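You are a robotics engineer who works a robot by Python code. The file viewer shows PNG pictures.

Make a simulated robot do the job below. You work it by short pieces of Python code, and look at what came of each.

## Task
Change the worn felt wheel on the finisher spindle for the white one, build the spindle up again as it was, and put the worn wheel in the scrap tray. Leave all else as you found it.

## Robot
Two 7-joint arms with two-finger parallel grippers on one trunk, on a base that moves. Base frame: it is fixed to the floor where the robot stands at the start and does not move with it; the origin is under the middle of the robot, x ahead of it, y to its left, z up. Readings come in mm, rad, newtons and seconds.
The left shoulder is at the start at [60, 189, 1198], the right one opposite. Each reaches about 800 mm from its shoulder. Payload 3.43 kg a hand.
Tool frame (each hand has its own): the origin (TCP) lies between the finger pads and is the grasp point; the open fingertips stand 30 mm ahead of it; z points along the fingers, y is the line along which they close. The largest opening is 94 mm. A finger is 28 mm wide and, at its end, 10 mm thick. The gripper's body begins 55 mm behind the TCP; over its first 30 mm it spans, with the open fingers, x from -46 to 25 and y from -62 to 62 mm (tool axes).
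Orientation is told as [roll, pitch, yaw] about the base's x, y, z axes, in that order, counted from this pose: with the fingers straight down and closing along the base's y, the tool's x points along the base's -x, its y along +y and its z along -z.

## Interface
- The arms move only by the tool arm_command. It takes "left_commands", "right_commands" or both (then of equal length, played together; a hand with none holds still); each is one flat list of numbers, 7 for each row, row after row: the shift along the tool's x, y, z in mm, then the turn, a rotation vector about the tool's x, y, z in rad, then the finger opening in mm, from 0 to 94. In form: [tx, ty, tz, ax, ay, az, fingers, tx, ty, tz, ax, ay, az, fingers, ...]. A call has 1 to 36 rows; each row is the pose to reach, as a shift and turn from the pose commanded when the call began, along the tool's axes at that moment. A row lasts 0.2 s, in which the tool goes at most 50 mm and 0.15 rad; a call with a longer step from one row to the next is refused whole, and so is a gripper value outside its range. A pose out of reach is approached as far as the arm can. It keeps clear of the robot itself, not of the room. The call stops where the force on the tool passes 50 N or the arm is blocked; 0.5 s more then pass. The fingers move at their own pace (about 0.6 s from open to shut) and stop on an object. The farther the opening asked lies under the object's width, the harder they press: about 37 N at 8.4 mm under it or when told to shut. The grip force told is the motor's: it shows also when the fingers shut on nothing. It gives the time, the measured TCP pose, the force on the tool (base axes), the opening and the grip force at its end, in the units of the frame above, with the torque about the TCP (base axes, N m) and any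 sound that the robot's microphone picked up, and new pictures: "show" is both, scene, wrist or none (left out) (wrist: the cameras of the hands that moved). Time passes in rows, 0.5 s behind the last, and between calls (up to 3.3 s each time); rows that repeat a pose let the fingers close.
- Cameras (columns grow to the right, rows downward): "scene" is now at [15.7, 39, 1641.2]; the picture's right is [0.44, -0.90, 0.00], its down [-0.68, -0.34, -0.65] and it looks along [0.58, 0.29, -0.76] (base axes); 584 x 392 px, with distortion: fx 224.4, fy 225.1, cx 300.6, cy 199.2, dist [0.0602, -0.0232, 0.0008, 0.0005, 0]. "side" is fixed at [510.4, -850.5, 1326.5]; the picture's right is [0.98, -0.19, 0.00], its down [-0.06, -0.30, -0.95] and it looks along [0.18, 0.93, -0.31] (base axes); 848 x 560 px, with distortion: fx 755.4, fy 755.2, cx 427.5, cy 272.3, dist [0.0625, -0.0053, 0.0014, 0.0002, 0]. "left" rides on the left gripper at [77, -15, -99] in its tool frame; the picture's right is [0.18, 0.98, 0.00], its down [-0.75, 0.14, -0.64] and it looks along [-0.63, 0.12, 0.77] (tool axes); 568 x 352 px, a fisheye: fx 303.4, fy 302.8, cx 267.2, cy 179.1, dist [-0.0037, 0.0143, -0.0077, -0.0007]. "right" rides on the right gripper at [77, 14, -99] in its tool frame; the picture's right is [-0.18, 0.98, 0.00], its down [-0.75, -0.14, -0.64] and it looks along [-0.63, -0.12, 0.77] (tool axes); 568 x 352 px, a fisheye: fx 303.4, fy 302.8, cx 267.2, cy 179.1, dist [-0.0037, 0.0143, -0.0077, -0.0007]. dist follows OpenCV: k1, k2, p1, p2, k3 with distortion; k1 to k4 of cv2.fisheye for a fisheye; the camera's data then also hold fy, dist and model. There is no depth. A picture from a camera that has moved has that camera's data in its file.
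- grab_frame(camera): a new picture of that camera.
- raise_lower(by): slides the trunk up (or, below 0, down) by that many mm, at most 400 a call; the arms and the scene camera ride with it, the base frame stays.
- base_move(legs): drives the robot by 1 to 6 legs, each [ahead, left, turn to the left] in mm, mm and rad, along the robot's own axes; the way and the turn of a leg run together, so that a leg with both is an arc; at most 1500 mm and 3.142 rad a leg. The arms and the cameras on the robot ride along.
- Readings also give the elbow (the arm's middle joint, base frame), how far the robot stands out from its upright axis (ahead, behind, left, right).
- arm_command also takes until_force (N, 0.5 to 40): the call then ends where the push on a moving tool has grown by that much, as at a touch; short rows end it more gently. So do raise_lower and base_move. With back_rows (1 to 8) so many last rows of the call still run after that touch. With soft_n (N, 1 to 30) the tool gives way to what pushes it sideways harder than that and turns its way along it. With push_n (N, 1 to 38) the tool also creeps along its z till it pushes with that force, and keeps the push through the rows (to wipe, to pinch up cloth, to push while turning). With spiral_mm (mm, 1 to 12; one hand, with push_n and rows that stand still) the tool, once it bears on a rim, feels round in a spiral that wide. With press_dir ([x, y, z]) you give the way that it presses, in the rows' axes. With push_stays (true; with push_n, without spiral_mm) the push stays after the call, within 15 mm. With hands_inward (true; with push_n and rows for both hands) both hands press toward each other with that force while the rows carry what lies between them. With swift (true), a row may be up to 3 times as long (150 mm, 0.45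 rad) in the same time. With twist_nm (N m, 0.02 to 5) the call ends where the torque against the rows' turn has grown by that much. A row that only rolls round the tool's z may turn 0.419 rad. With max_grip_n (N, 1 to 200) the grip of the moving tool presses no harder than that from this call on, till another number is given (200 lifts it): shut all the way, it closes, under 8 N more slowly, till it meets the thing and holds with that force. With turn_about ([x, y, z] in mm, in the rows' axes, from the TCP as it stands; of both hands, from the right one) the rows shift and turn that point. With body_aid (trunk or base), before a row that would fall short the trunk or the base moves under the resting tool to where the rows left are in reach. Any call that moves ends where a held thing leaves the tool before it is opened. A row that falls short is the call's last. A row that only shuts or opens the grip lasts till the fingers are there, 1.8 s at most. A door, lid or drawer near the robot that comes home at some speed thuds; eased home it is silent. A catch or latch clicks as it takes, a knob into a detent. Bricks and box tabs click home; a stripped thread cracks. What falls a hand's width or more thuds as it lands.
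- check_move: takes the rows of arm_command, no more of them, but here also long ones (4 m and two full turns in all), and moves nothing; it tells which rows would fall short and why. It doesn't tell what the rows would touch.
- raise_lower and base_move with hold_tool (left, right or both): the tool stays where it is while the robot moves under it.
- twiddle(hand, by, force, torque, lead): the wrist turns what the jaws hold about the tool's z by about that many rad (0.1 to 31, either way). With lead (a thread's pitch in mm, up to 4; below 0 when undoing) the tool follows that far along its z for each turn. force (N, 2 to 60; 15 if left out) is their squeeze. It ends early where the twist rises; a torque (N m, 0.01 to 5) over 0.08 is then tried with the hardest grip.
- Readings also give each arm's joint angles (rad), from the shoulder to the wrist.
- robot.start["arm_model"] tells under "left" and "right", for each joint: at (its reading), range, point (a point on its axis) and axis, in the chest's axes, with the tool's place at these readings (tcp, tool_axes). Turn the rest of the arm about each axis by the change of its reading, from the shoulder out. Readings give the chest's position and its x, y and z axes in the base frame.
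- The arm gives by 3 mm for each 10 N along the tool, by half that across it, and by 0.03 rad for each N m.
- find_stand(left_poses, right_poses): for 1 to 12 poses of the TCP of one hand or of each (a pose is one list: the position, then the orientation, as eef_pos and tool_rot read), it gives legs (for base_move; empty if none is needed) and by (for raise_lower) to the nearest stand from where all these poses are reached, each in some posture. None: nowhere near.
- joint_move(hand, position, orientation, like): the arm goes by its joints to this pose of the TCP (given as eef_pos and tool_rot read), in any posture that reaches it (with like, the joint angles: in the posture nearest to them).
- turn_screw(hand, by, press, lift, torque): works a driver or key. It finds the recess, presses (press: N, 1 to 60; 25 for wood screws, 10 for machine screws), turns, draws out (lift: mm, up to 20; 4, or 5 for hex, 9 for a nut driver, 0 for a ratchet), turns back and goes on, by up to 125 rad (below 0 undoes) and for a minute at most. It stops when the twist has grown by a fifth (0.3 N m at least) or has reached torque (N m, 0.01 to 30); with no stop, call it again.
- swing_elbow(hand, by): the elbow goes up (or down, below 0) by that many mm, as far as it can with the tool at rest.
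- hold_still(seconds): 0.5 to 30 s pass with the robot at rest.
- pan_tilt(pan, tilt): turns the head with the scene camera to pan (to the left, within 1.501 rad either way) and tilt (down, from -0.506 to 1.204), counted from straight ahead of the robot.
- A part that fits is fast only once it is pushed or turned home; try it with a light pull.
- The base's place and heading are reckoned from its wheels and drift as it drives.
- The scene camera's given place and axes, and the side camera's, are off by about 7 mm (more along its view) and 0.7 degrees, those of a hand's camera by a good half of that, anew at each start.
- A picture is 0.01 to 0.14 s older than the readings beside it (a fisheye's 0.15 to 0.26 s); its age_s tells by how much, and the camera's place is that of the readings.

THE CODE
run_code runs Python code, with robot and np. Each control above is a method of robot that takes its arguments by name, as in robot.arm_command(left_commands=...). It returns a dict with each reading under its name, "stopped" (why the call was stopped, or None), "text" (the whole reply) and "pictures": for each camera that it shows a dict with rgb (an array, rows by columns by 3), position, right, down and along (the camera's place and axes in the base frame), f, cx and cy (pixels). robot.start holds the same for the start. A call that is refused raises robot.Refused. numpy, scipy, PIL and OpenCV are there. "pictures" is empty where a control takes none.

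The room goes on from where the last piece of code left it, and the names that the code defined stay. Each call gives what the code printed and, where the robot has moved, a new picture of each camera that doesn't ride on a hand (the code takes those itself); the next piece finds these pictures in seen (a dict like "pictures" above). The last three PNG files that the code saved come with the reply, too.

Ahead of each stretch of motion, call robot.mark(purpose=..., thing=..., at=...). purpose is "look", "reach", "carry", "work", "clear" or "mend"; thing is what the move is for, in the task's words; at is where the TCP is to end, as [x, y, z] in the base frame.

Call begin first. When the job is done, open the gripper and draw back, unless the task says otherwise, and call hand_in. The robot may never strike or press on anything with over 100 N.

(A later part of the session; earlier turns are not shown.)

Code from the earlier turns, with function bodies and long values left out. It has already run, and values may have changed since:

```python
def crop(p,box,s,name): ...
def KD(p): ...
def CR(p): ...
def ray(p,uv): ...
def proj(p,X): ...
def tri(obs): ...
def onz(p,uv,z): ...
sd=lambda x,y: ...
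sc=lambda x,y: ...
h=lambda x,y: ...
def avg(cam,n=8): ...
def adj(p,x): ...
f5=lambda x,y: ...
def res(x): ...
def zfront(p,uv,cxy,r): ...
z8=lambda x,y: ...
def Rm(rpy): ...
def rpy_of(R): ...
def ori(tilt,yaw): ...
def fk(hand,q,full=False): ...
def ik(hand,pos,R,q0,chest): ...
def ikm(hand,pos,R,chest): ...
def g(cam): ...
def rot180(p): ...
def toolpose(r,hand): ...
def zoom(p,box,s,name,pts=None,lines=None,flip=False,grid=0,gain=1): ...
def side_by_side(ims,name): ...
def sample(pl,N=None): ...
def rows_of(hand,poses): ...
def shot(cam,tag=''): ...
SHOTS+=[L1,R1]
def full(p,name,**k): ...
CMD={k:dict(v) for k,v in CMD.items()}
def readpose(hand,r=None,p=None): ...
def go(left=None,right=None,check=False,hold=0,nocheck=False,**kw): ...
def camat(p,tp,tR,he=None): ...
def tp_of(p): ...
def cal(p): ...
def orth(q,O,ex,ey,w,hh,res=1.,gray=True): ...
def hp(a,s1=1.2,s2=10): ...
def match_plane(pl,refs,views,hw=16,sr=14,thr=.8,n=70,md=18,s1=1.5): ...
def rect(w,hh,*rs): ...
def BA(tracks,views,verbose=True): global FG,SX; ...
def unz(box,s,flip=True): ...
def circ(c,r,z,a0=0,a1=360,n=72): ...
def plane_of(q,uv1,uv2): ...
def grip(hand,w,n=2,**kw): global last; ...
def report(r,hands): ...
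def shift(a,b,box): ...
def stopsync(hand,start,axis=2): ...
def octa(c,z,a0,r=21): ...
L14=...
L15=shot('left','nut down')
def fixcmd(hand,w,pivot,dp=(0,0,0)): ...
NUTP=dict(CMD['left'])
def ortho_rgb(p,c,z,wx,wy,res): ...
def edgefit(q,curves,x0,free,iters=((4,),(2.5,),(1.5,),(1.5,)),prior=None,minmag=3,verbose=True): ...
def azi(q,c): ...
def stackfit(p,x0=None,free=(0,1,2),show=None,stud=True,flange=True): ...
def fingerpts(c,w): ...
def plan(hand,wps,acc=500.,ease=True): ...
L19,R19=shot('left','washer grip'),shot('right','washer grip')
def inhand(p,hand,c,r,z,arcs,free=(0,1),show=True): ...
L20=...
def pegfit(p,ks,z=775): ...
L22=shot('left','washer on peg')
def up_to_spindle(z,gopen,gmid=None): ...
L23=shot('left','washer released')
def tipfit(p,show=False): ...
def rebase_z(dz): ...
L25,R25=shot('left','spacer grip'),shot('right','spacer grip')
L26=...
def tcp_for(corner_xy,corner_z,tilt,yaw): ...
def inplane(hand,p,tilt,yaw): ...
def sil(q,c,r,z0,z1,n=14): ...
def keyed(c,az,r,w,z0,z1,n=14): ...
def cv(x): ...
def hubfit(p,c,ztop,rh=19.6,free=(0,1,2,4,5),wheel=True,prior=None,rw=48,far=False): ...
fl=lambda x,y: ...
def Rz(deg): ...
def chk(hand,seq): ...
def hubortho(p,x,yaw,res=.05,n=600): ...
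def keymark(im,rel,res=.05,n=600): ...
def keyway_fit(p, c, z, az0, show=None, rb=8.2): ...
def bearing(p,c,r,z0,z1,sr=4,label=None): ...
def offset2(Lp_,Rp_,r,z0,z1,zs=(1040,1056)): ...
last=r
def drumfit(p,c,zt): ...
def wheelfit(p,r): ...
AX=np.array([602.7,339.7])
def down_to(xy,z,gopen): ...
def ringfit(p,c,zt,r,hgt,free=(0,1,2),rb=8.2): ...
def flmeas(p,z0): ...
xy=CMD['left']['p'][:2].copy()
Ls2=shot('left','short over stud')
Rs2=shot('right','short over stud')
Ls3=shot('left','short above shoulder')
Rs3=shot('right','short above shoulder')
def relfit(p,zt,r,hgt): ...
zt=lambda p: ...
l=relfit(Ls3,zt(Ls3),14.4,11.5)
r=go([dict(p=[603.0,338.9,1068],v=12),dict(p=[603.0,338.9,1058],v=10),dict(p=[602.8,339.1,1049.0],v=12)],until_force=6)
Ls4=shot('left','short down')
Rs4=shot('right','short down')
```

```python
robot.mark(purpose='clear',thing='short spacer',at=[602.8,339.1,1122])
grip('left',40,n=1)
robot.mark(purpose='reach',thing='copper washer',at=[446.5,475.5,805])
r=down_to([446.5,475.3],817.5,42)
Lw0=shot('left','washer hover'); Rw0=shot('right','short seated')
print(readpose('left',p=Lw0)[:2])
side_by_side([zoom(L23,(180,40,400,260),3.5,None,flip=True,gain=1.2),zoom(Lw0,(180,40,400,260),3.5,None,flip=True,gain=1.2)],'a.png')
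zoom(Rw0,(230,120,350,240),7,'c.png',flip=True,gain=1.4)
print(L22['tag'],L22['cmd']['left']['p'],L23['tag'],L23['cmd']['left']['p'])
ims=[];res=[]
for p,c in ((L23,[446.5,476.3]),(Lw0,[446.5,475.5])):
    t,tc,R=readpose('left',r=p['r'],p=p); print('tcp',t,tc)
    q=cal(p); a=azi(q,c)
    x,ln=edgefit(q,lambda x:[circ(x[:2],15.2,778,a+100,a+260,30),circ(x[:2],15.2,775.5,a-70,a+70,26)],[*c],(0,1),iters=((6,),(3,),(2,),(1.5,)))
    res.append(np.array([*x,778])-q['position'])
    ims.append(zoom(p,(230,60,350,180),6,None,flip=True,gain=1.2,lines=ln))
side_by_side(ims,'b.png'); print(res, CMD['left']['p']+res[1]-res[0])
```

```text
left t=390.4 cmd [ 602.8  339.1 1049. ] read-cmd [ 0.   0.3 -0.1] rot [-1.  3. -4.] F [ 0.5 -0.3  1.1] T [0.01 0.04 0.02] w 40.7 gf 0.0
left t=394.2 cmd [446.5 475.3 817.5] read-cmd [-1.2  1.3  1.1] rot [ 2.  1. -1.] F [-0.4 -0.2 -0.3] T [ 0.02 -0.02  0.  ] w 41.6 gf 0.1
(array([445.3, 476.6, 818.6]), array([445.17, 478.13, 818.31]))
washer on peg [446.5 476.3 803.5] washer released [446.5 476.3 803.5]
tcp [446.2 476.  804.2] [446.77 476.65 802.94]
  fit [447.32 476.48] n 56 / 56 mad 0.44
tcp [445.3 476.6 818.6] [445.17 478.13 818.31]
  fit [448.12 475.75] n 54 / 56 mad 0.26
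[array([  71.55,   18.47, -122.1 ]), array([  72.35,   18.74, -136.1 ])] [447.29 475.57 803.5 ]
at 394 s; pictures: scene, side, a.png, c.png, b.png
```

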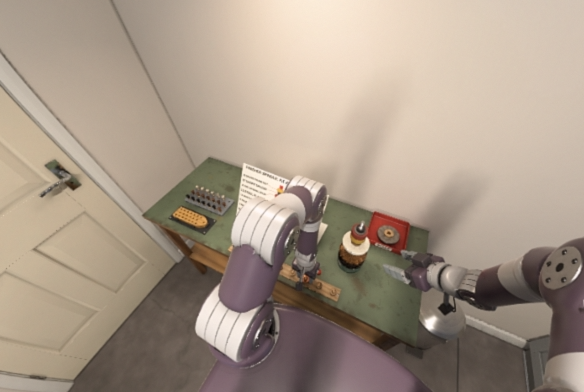

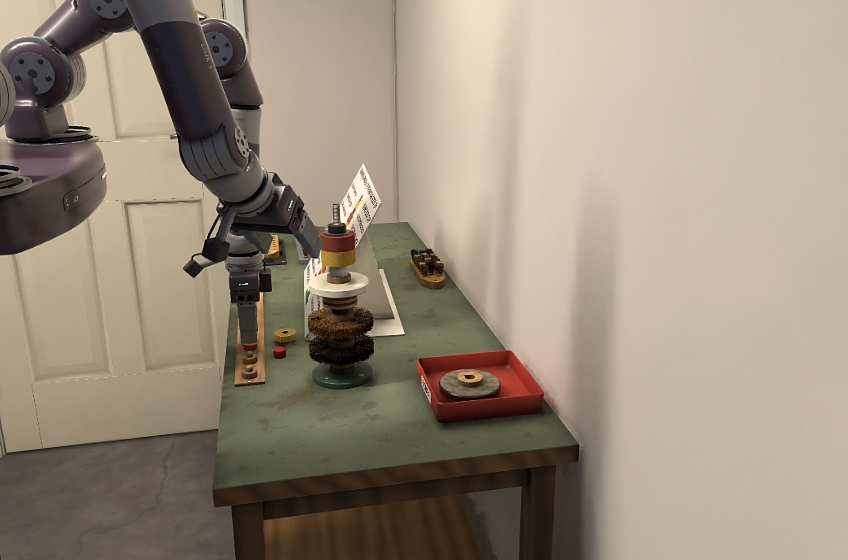

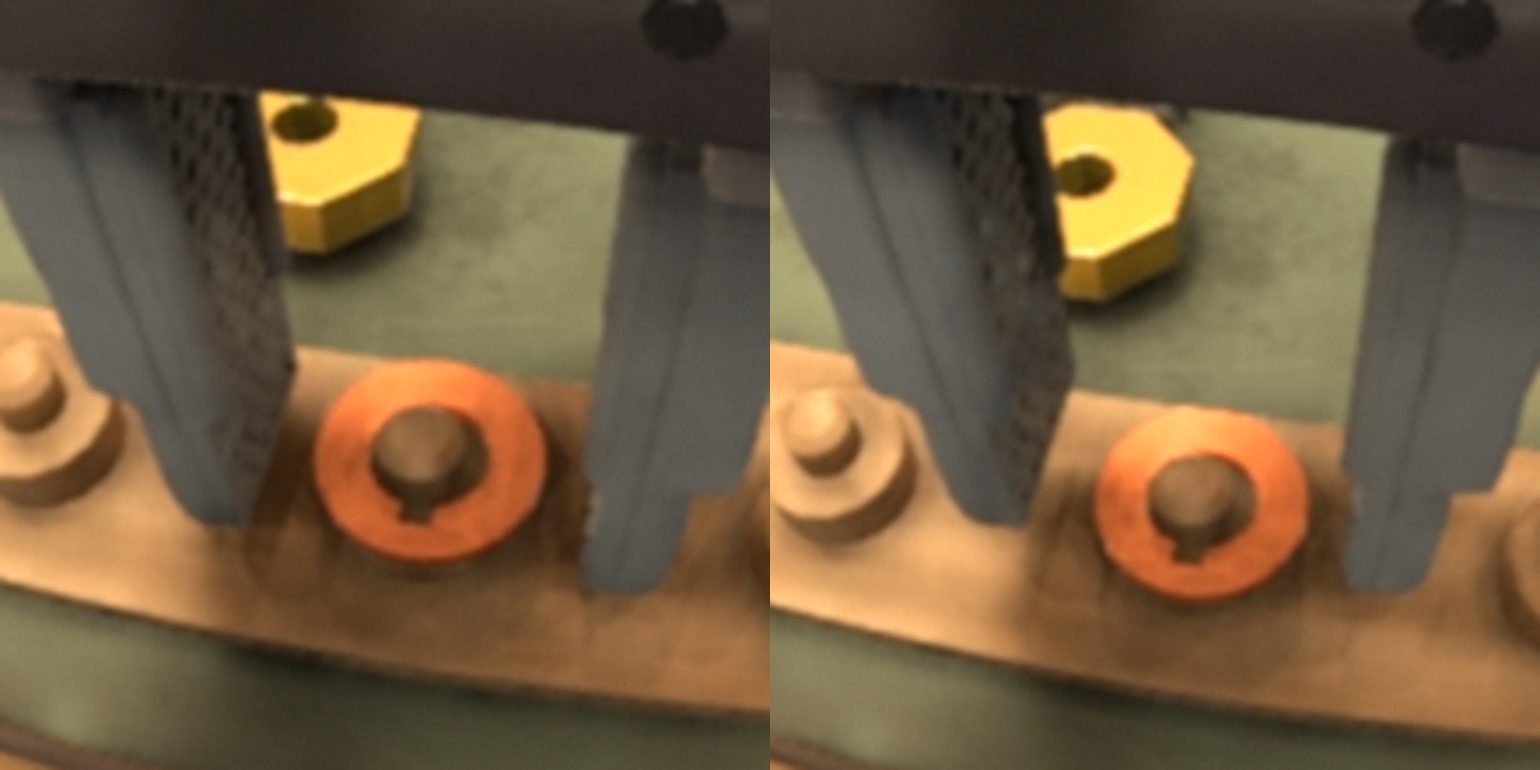

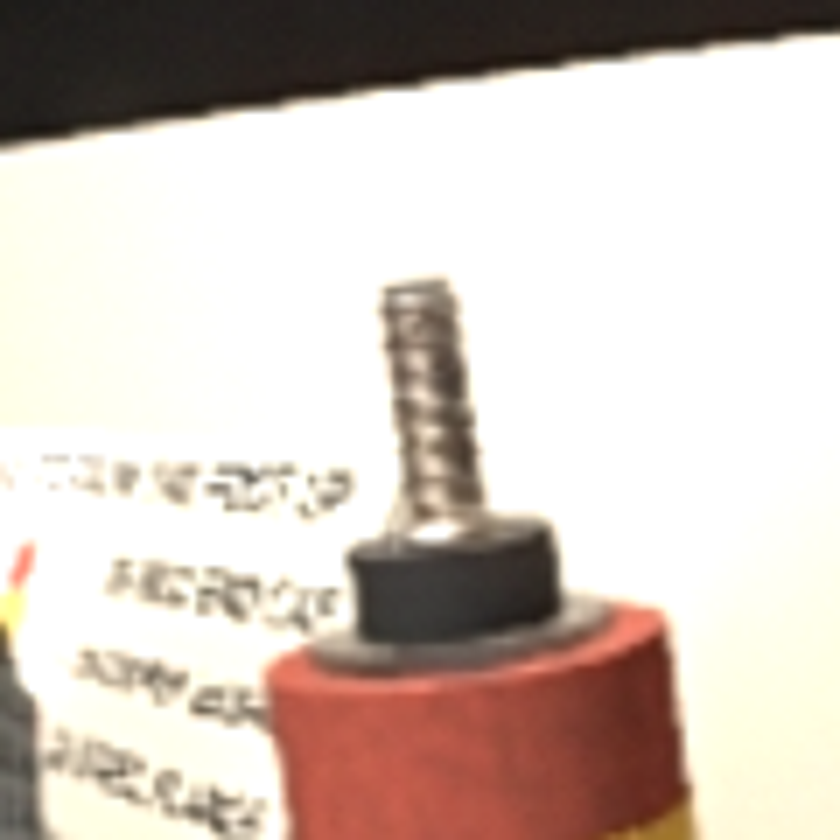

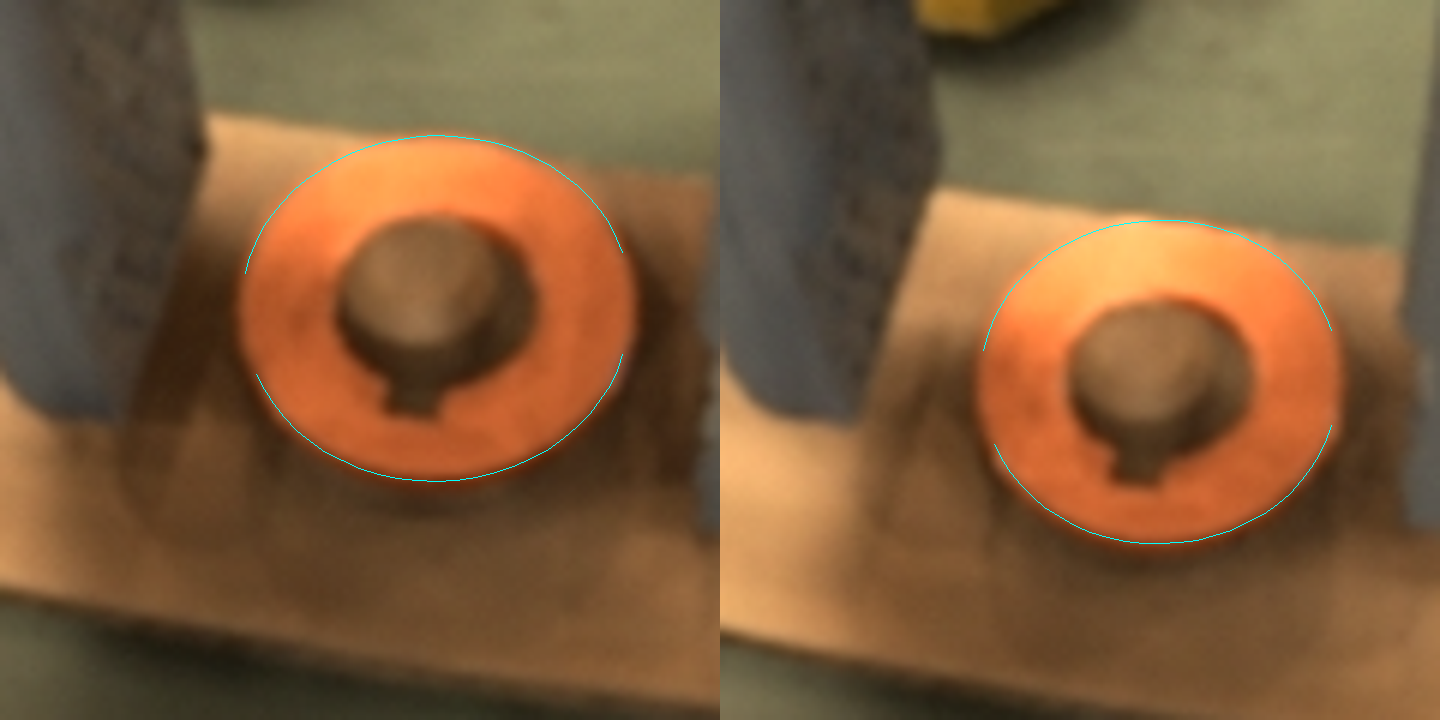

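```python
r=go([dict(p=[446.7,475.4,803.8],v=40)])
grip('left',20)
Lw1=shot('left','washer gripped')
assert 28<last['left_gripper_width']<31
robot.mark(purpose='carry',thing='copper washer',at=[602.6,339.1,1056])
xy=CMD['left']['p'][:2].copy()
r=go([dict(p=[*xy,818],v=50),dict(p=[*xy,1118],b=100,v=240),dict(p=[602.8,339.1,1128],b=22,v=240),dict(p=[602.8,339.1,1099],v=70)])
Lw2=shot('left','washer over stud'); Rw2=shot('right','washer over stud')
print(readpose('left',p=Lw2)[:2], L20['cmd']['left']['p'],L20['r']['left_eef_pos'])
side_by_side([zoom(L20,(180,40,400,260),3.5,None,flip=True,gain=1.2),zoom(Lw2,(180,40,400,260),3.5,None,flip=True,gain=1.2)],'a.png')
zoom(Rw2,(230,120,350,240),7,'c.png',flip=True,gain=1.4)
```

```text
left t=395.2 cmd [446.7 475.4 803.8] read-cmd [-0.1 -1.3  0.4] rot [ 2.  1. -1.] F [-0.7  0.  -0.3] T [-0.01 -0.02  0.  ] w 41.6 gf 0.2
left t=396.0 cmd [446.7 475.4 803.8] read-cmd [ 0.1 -0.9  0. ] rot [ 2.  1. -1.] F [-0.9  0.1 -0.8] T [-0.02 -0.02 -0.04] w 29.3 gf 35.8
left t=400.0 cmd [ 602.8  339.1 1099. ] read-cmd [ 0.9 -0.6 -0.4] rot [ 2.  1. -1.] F [-0.4  0.7  1. ] T [ 0.02 -0.02 -0.02] w 29.3 gf 35.7
(array([ 603.7,  338.5, 1098.6]), array([ 606.09,  339.56, 1097.28])) [ 603.1  339.9 1098. ] [602.8, 339.7, 1099.5]
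at 400 s; pictures: scene, side, a.png, c.png
```

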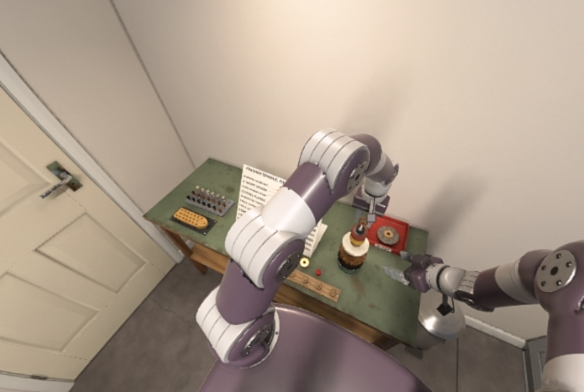

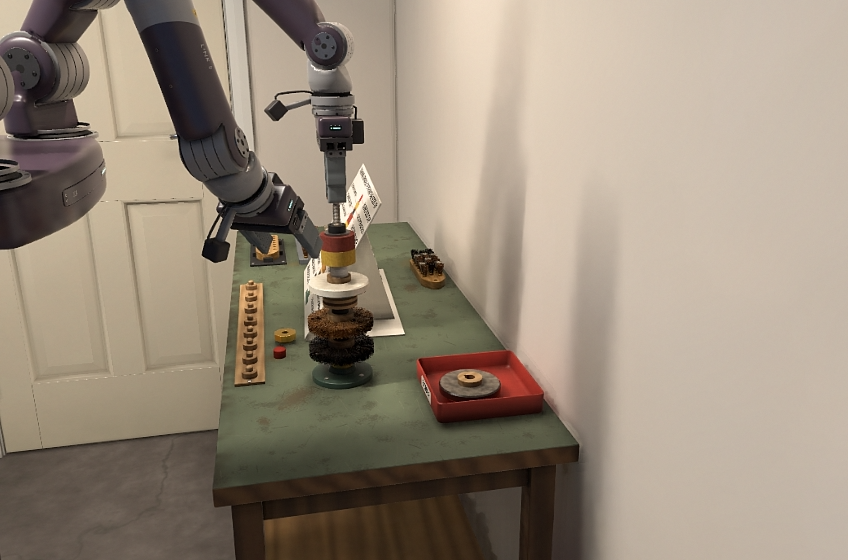

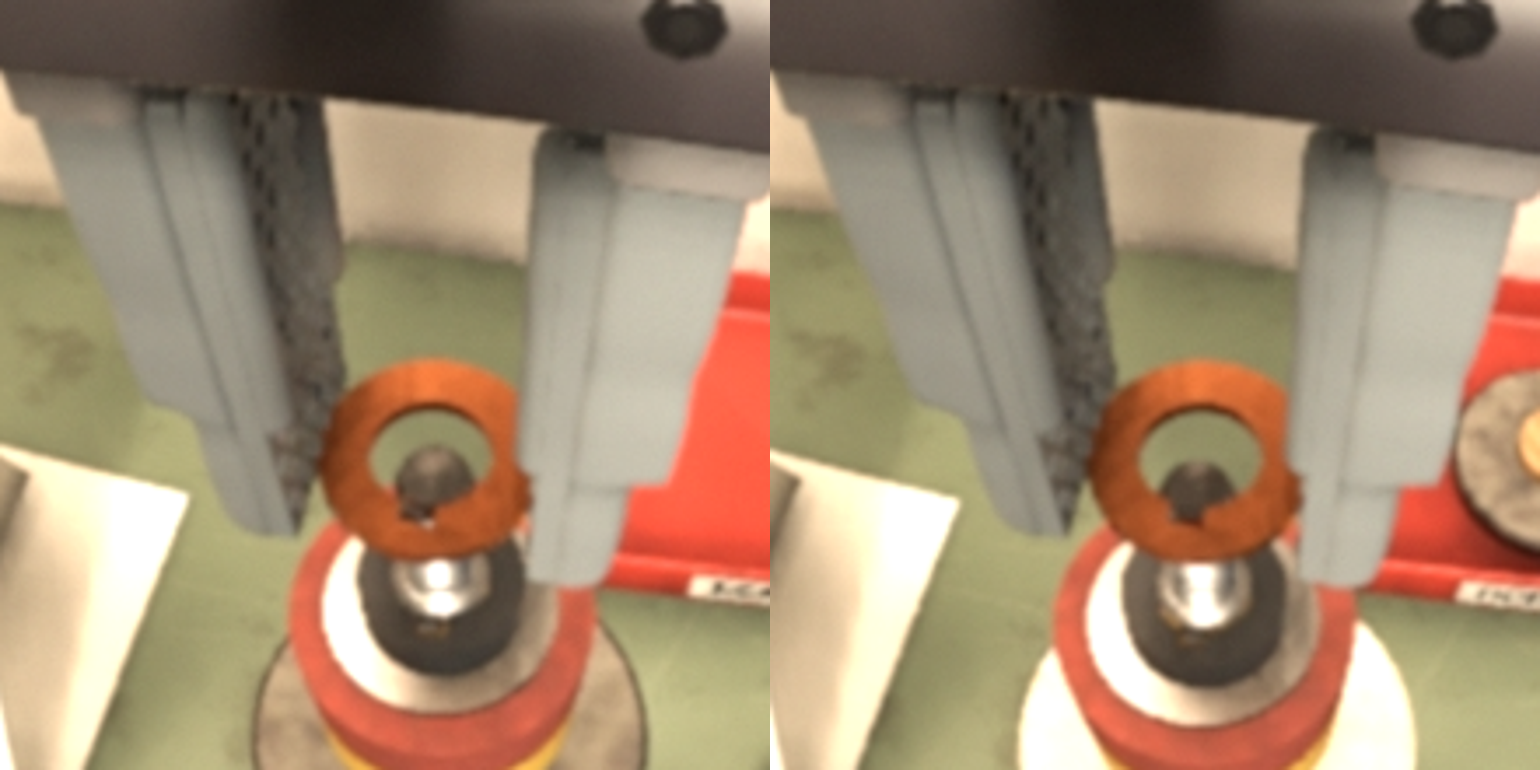

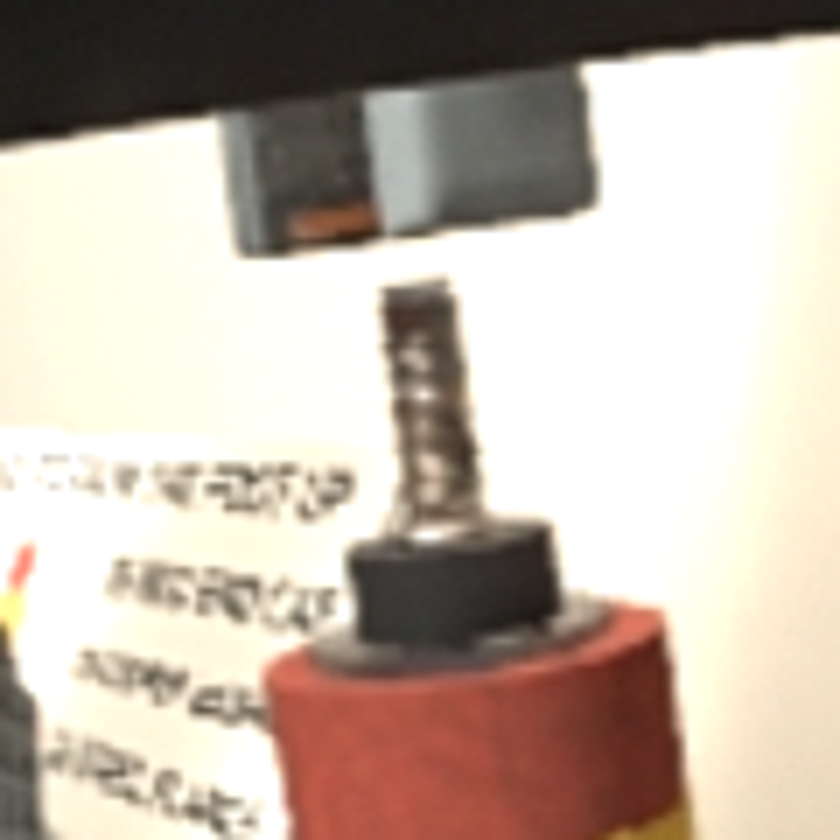

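```python
r=go([dict(p=[602.7,339.6,1095],v=20),dict(p=[602.7,339.6,1064],v=25),dict(p=[602.7,339.5,1054.5],v=10)],until_force=5)
print(r['stopped'])
if r['stopped']: stopsync('left',None)
Lw4=shot('left','washer down'); Rw4=shot('right','washer down')
side_by_side([zoom(L19,(180,40,400,260),3.5,None,flip=True,gain=1.3),zoom(Lw4,(180,40,400,260),3.5,None,flip=True,gain=1.3)],'a.png')
zoom(Rw4,(230,120,350,240),7,'c.png',flip=True,gain=1.4)
```

```text
left t=403.1 cmd [ 602.7  339.5 1054.5] read-cmd [-1.3 -0.8  1.5] rot [ 2.  1. -1.] F [1.2 0.1 2.5] T [ 0.02 -0.03 -0.02] w 29.3 gf 36.1
None
at 403 s; pictures: scene, side, a.png, c.png
```

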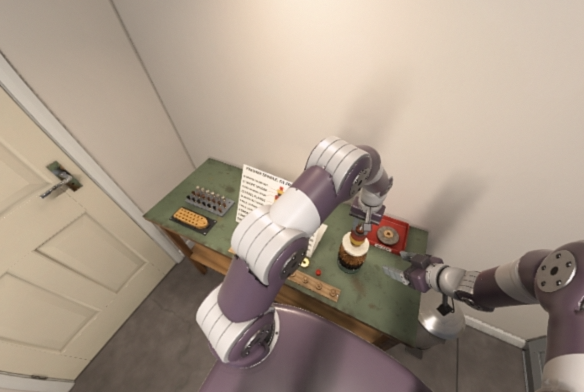

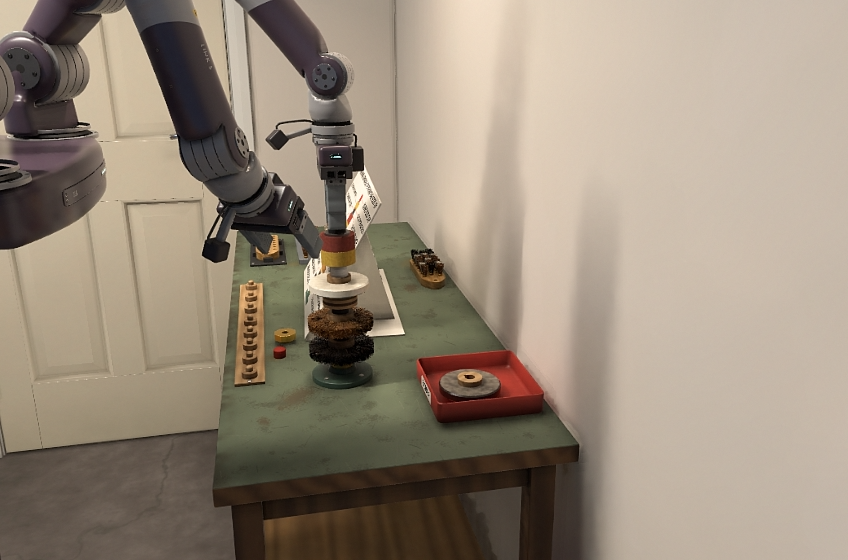

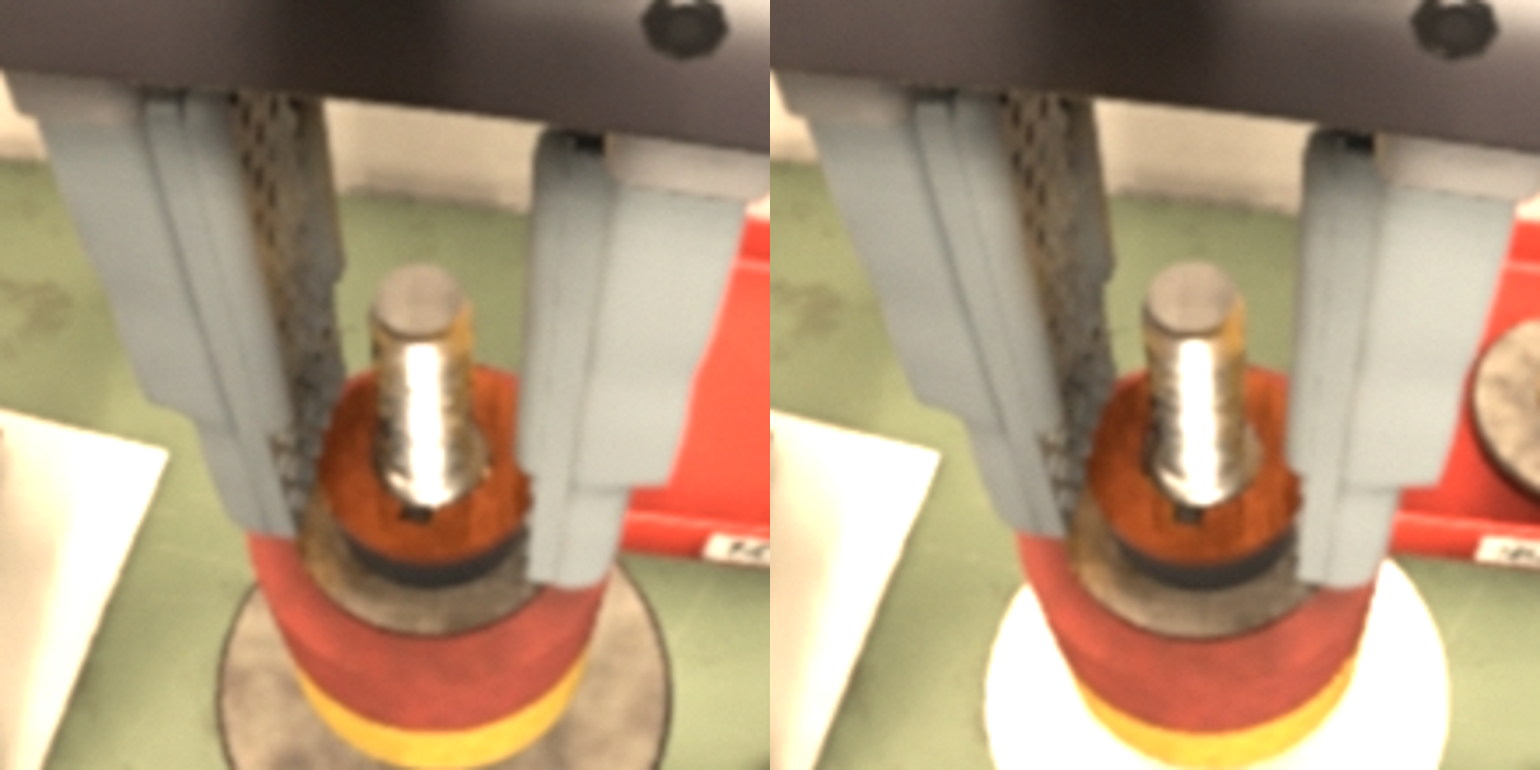

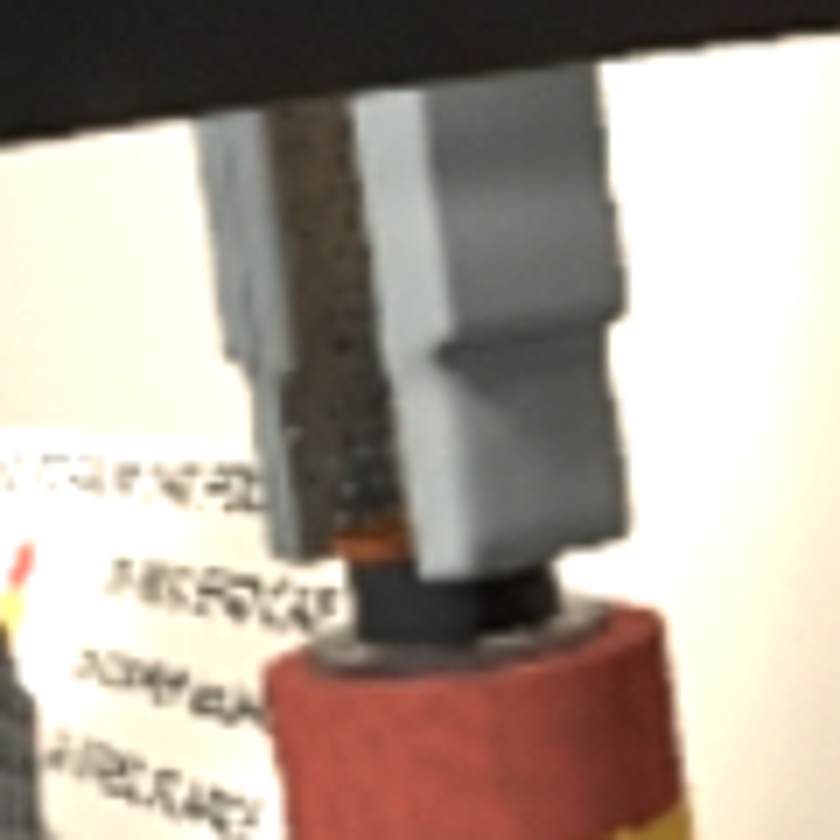

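```python
robot.mark(purpose='clear',thing='copper washer',at=[602.7,339.5,1122])
grip('left',42,n=1)
print(NUTP, L15['cmd']['left']['p'], L15['cmd']['left']['g'], L15['tag'])
robot.mark(purpose='reach',thing='brass thumb nut',at=[509.4,511.6,797.5])
r=down_to([509.4,511.6],817,52)
Ln0=shot('left','nut hover'); Rn0=shot('right','washer seated')
print(readpose('left',p=Ln0)[:2])
side_by_side([zoom(L15,(180,40,400,260),3.5,None,flip=True,gain=1.0),zoom(Ln0,(180,40,400,260),3.5,None,flip=True,gain=1.0)],'a.png')
zoom(Rn0,(230,120,350,240),7,'c.png',flip=True,gain=1.4)
```

```text
left t=403.7 cmd [ 602.7  339.5 1054.5] read-cmd [-1.7 -0.3 -0.2] rot [ 2.  2. -1.] F [ 1.  -0.4  0. ] T [ 0.   -0.01 -0.01] w 42.1 gf 0.1
{'p': array([509.37, 512.42, 797.53]), 'R': array([[-1.  ,  0.  ,  0.  ],
       [ 0.  ,  1.  ,  0.01],
       [-0.  ,  0.01, -1.  ]]), 'g': 0.0} [509.37 512.42 797.53] 0.0 nut down
left t=407.2 cmd [509.4 511.6 817. ] read-cmd [ 0.1  0.4 -1. ] rot [ 2.  1. -3.] F [1.1 0.3 0.7] T [-0.01 -0.01  0.01] w 52.3 gf 0.2
(array([509.5, 512. , 816. ]), array([508.75, 512.34, 816.21]))
at 407 s; pictures: scene, side, a.png, c.png
```

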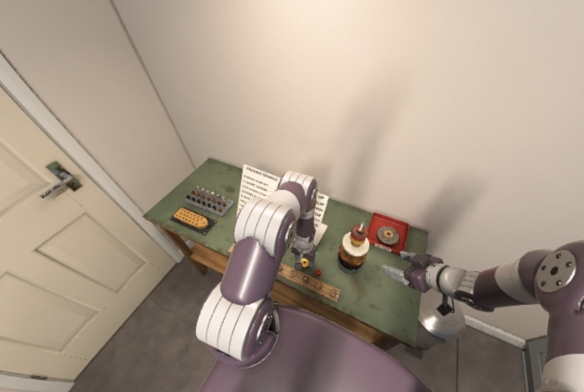

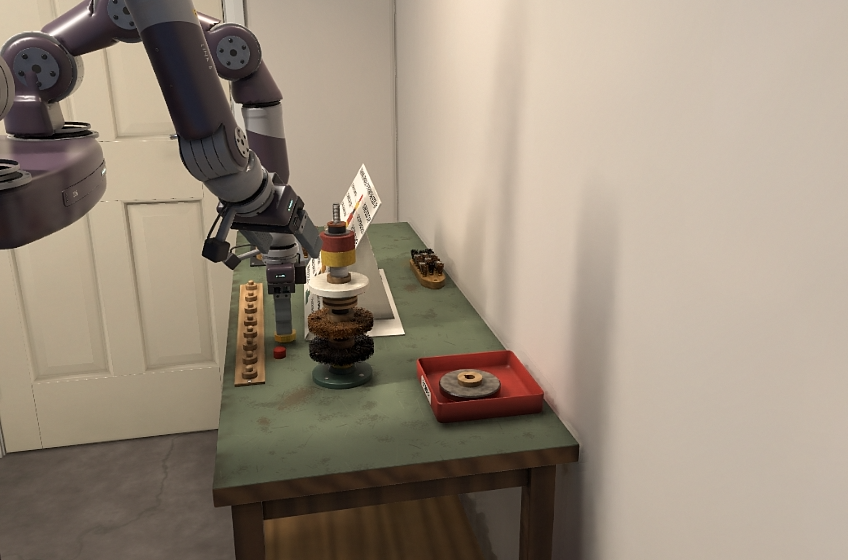

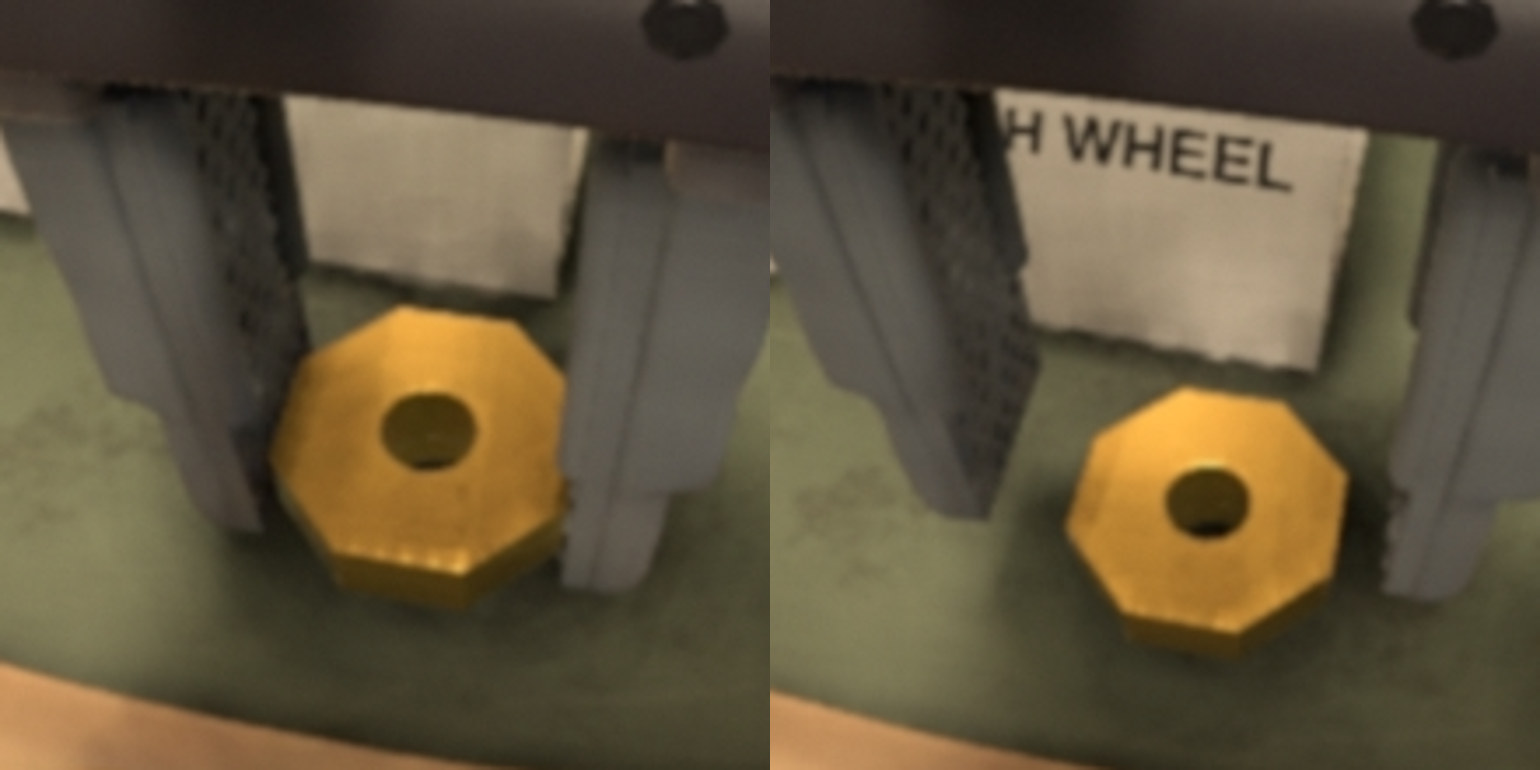

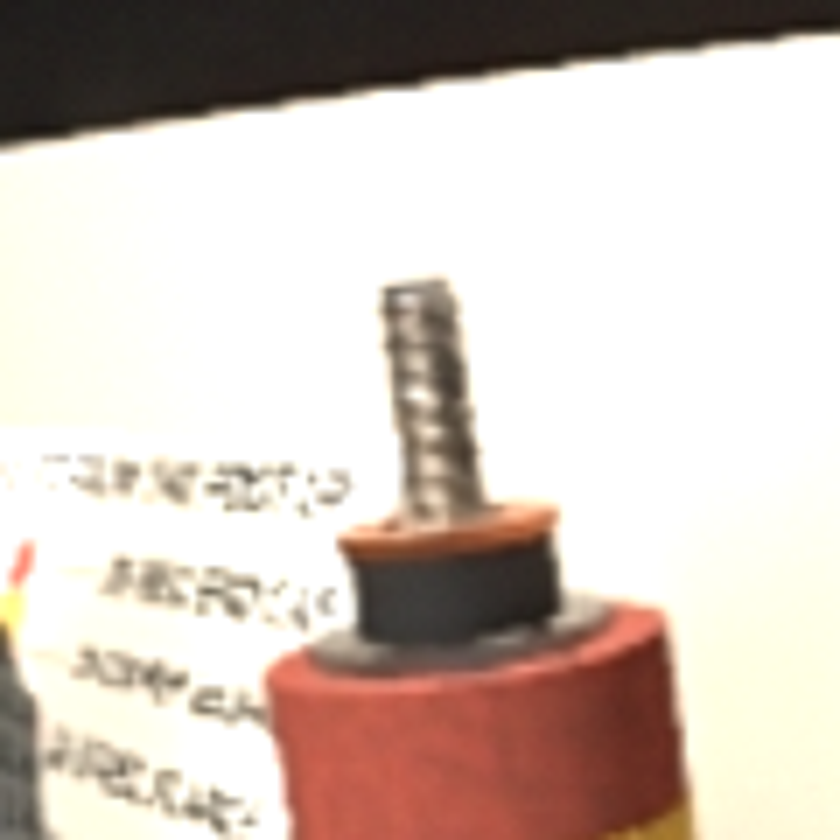

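```python
def octa(c,z,ang,af=39.6,skip=()):
    R=af/2/np.cos(np.pi/8); out=[]
    for k in range(8):
        if k in skip: continue
        a0=np.radians(ang+22.5+45*(k-1)); a1=a0+np.pi/4
        A=np.array([c[0]+R*np.cos(a0),c[1]+R*np.sin(a0),z]); B=np.array([c[0]+R*np.cos(a1),c[1]+R*np.sin(a1),z])
        out.append(A+(B-A)*np.linspace(.12,.88,8)[:,None])
    return out
ims=[];res=[]
for p,c,sk in ((L15,[510,512.4],(2,6)),(Ln0,[510,511.6],())):
    t,tc,R=readpose('left',r=p['r'],p=p); print('tcp',t,tc,tp_of(p)[0])
    q=cal(p)
    x,ln=edgefit(q,lambda x:octa(x[:2],x[2],x[3],x[4],sk)+[circ(x[:2],x[5],x[2],0,360,24)],[*c,779.5,0,39.6,6.5],(0,1,3,4,5),iters=((6,),(3,),(2,),(1.5,)))
    res.append(x[:3]-q['position'])
    ims.append(zoom(p,(220,60,350,190),5.5,None,flip=True,gain=1.1,lines=ln))
side_by_side(ims,'b.png'); print(res, CMD['left']['p']+res[1]-res[0])
print(L14['tag'],L14['cmd']['left']['p'],L14['r']['left_eef_pos'],L14['r']['left_tool_rot'],L14['r']['left_gripper_width'])
print([ (i,s['tag'],s['cam']) for i,s in enumerate(SHOTS[:40])])
```

```text
tcp [508.6 511.8 796.5] [510.16 513.09 796.56] [509.37 512.42 797.53]
  fit [508.86 512.24 779.5    0.24  38.23   6.04] n 70 / 72 mad 0.11
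tcp [509.5 512.  816. ] [508.75 512.34 816.21] [509.4 511.6 817. ]
  fit [508.89 510.52 779.5    0.1   37.91   5.93] n 88 / 88 mad 0.14
[array([  70.57,   18.62, -114.27]), array([  70.22,   17.21, -134.1 ])] [509.05 510.19 797.18]
nut up [ 603.4  338.8 1110. ] [604.3, 339.2, 1110.6] [-0.006, -0.002, 2.33] 38.6
[(0, 'stand', 'left'), (1, 'stand', 'right'), (2, 'over cap', 'left'), (3, 'wait', 'right'), (4, '', 'side'), (5, 'over cap', 'left'), (6, 'wait', 'right'), (7, '', 'side'), (8, 'cap open', 'left'), (9, 'cap grip', 'left'), (10, 'cap grip', 'right'), (11, 'cap grip', 'left'), (12, 'cap grip', 'right'), (13, 'cap up', 'left'), (14, 'cap up', 'right'), (15, 'cap down', 'left'), (16, '', 'side'), (17, 'over nut', 'left'), (18, 'over nut', 'right'), (19, 'nut grip', 'left'), (20, 'nut grip', 'right'), (21, 'nut 45', 'left'), (22, 'nut 45', 'right'), (23, 'nut tw1', 'left'), (24, 'nut tw1', 'right'), (25, 'nut tw2', 'left'), (26, 'nut tw2', 'right'), (27, 'nut tw3', 'left'), (28, 'nut tw3', 'right'), (29, 'nut up', 'left'), (30, 'nut up', 'right'), (31, 'nut down', 'left'), (32, 'over washer', 'left'), (33, 'over washer', 'right'), (34, 'over washer', 'left'), (35, 'over washer', 'right'), (36, '', 'side'), (37, 'washer open', 'left'), (38, 'washer open', 'right'), (39, 'washer grip', 'left')]
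at 407 s; pictures: b.png
```

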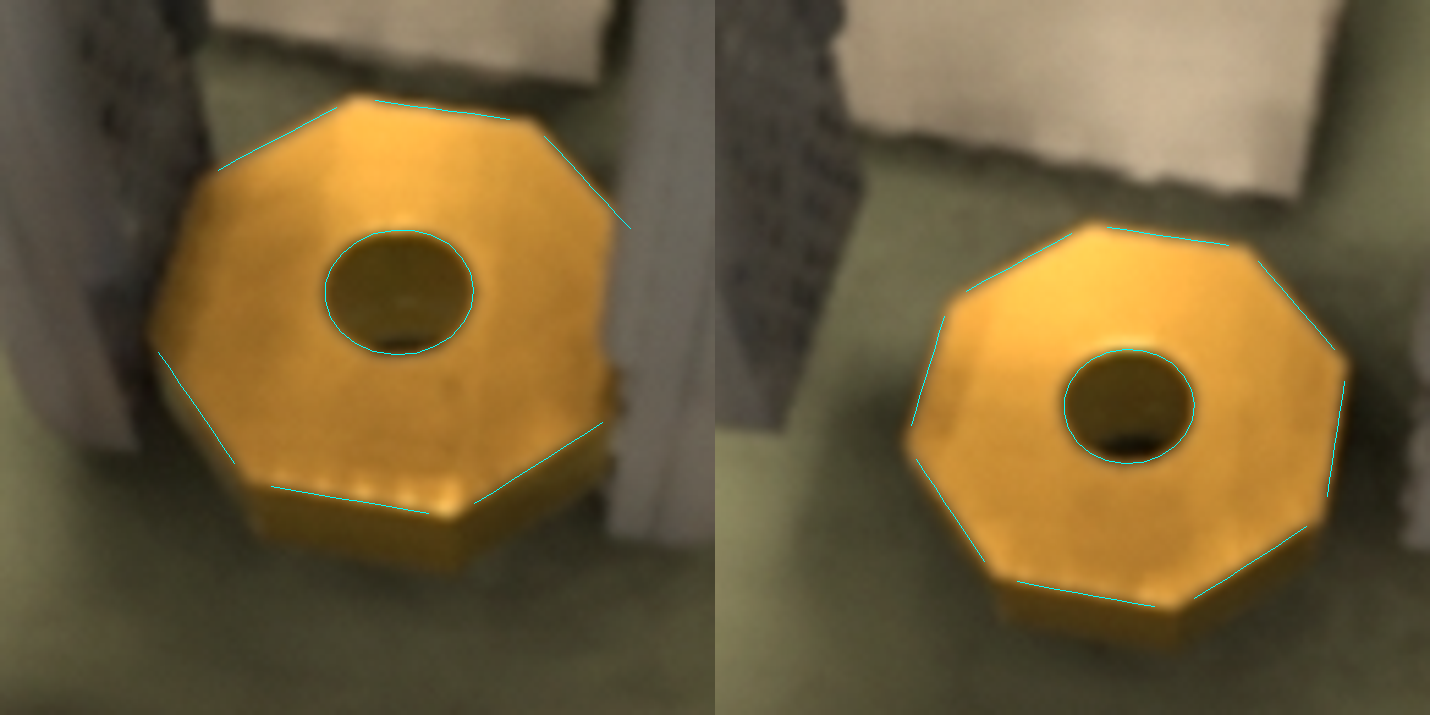

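```python
for i in (19,21,23,25,27,29):
    s=SHOTS[i]; r_=s['r']
    print(i,s['tag'],r_['clock'],r_['left_eef_pos'],r_['left_tool_rot'],r_['left_contact_force'],r_['left_wrist_torque'],r_['left_gripper_width'],r_['stopped'])
    print('   ',[l for l in r_['text'].split('\n') if not any(l.startswith(k) for k in('clock','left_','right_','trunk','robot x','stands','chest','head'))])
ims=[]
for i in (19,21,23,25,27,29,31):
    p=SHOTS[i]; q=cal(p); tp,tR=tp_of(p); yaw=np.degrees(np.arctan2(tR[1,1],tR[0,1]))-90
    try:
        x,ln=edgefit(q,lambda x:octa(x[:2],x[2],x[3],x[4],(2,6)),[*tp[:2],tp[2]-18,yaw,38.2],(0,1,3,4),iters=((7,),(3,),(2,),(1.5,)),verbose=False)
        print(i,p['tag'],'in tool',tR.T@(x[:3]-tp),round(x[3]-yaw,1),round(x[4],2))
    except Exception as e: print(e); ln=None
    ims.append(zoom(p,(220,40,350,190),2,None,flip=True,gain=1.1,lines=ln))
side_by_side(ims,'b.png')
```

```text
19 nut grip 23.8 [603.2, 339.6, 1065.1] [0.001, 0.001, -0.364] [0.7, 0.0, -0.7] [0.03, -0.05, -0.05] 38.6 None
    ["left joints allow a turn about the tool's z of: [2.967, -2.967]"]
21 nut 45 26.8 [603.2, 339.6, 1065.3] [0.003, 0.002, 0.425] [0.7, 0.7, -0.2] [-0.02, -0.01, -0.02] 38.6 None
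    ["left joints allow a turn about the tool's z of: [3.665, -2.269]"]
23 nut tw1 58.8 [603.0, 339.0, 1067.7] [-0.002, 0.003, 0.422] [0.0, 0.5, 0.6] [0.01, 0.0, 0.02] 58.5 None
    ['fingers rolled: -6.283', 'strokes: 4']
25 nut tw2 131.3 [602.3, 338.2, 1074.0] [-0.008, 0.0, 2.338] [0.2, -0.9, 0.2] [-0.03, -0.01, 0.01] 58.5 None
    ['fingers rolled: -17.628', 'strokes: 7']
27 nut tw3 162.3 [603.4, 338.7, 1080.7] [-0.006, -0.002, 2.33] [0.4, -1.6, -0.2] [0.01, -0.01, 0.01] 38.7 it has come off its thread and is still held
    ['fingers rolled: -6.283', 'strokes: 3', 'stopped: it has come off its thread and is still held']
29 nut up 163.9 [604.3, 339.2, 1110.6] [-0.006, -0.002, 2.33] [0.6, 0.2, -1.4] [0.0, 0.01, 0.0] 38.6 None
    ["left joints allow a turn about the tool's z of: [5.585, -0.349]"]
19 nut grip in tool [-0.62 -0.06 18.  ] -0.3 39.15
21 nut 45 in tool [-0.65  0.1  18.  ] -0.4 38.43
23 nut tw1 in tool [-1.12  0.02 18.  ] 0.4 38.64
25 nut tw2 in tool [ 0.37 -0.28 18.  ] 0.8 37.94
27 nut tw3 in tool [ 0.89 -0.21 18.  ] 0.2 37.33
29 nut up in tool [ 0.85 -0.2  18.  ] -0.2 37.44
31 nut down in tool [ 0.56 -0.35 18.  ] 0.3 38.23
at 407 s; pictures: b.png
```

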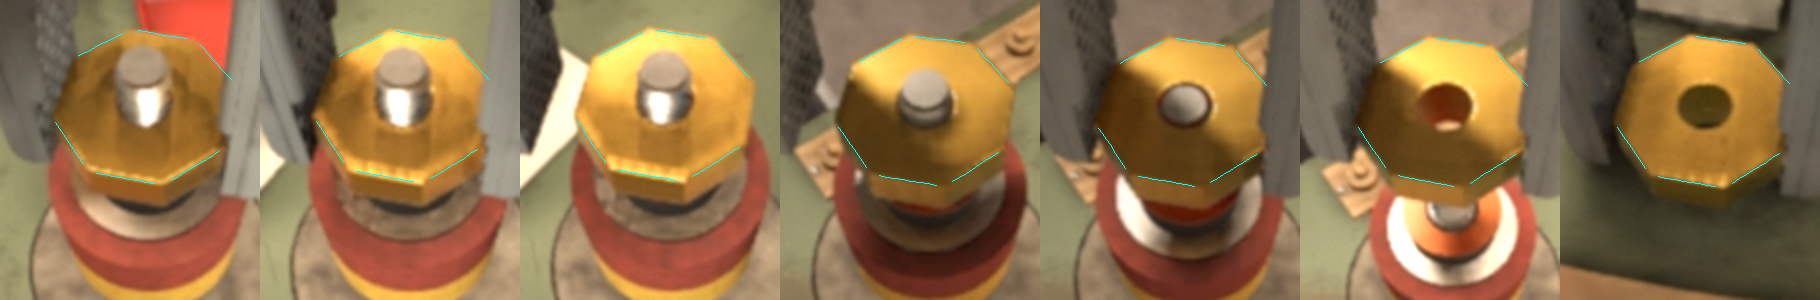

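```python
r=go([dict(p=[509.3,510.4,796.5],v=50)])
grip('left',28)
Ln1=shot('left','nut gripped')
assert 37<last['left_gripper_width']<40
robot.mark(purpose='carry',thing='brass thumb nut',at=[602.8,339.3,1079])
xy=CMD['left']['p'][:2].copy()
r=go([dict(p=[*xy,815],v=80),dict(p=[*xy,1126],b=90,v=240),dict(p=[602.8,339.3,1136],b=22,v=240),dict(p=[602.8,339.3,1107],v=70)])
Ln2=shot('left','nut over stud'); Rn2=shot('right','nut over stud')
print(readpose('left',p=Ln2)[:2])
for p in (Ln1,Ln2):
    q=cal(p); tp,tR=tp_of(p)
    x,ln=edgefit(q,lambda x:octa(x[:2],x[2],x[3],x[4],(2,6)),[*tp[:2],tp[2]-18,0,38.6],(0,1,2,3),iters=((7,),(3,),(2,),(1.5,)),verbose=False)
    print(p['tag'],x,'in tool',tR.T@(x[:3]-tp))
side_by_side([zoom(L14,(180,40,400,260),3.5,None,flip=True,gain=1.1),zoom(Ln2,(180,40,400,260),3.5,None,flip=True,gain=1.1,lines=ln)],'a.png')
zoom(Rn2,(230,120,350,240),7,'c.png',flip=True,gain=1.4)
```

```text
left t=408.4 cmd [509.3 510.4 796.5] read-cmd [-1.5  0.9  0. ] rot [ 2. -1. -3.] F [-0.4  0.6  0.3] T [-0.01  0.03 -0.01] w 52.3 gf 0.1
left t=409.2 cmd [509.3 510.4 796.5] read-cmd [-1.7  0.5  0. ] rot [ 2.  1. -3.] F [-0.3  0.   0.2] T [0.01 0.04 0.01] w 38.5 gf 37.5
left t=412.9 cmd [ 602.8  339.3 1107. ] read-cmd [ 0.1 -0.4 -0.6] rot [ 3.  1. -3.] F [-1.  -0.1 -1.3] T [-0.01  0.02  0.02] w 38.5 gf 37.1
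(array([ 602.9,  338.9, 1106.4]), array([ 601.22,  339.6 , 1106.7 ]))
nut gripped [510.64 510.24 778.06  -0.01  38.6 ] in tool [-1.34 -0.16 18.44]
nut over stud [ 604.03  339.13 1088.58   -0.66   38.6 ] in tool [-1.23 -0.17 18.42]
at 413 s; pictures: scene, side, a.png, c.png
```

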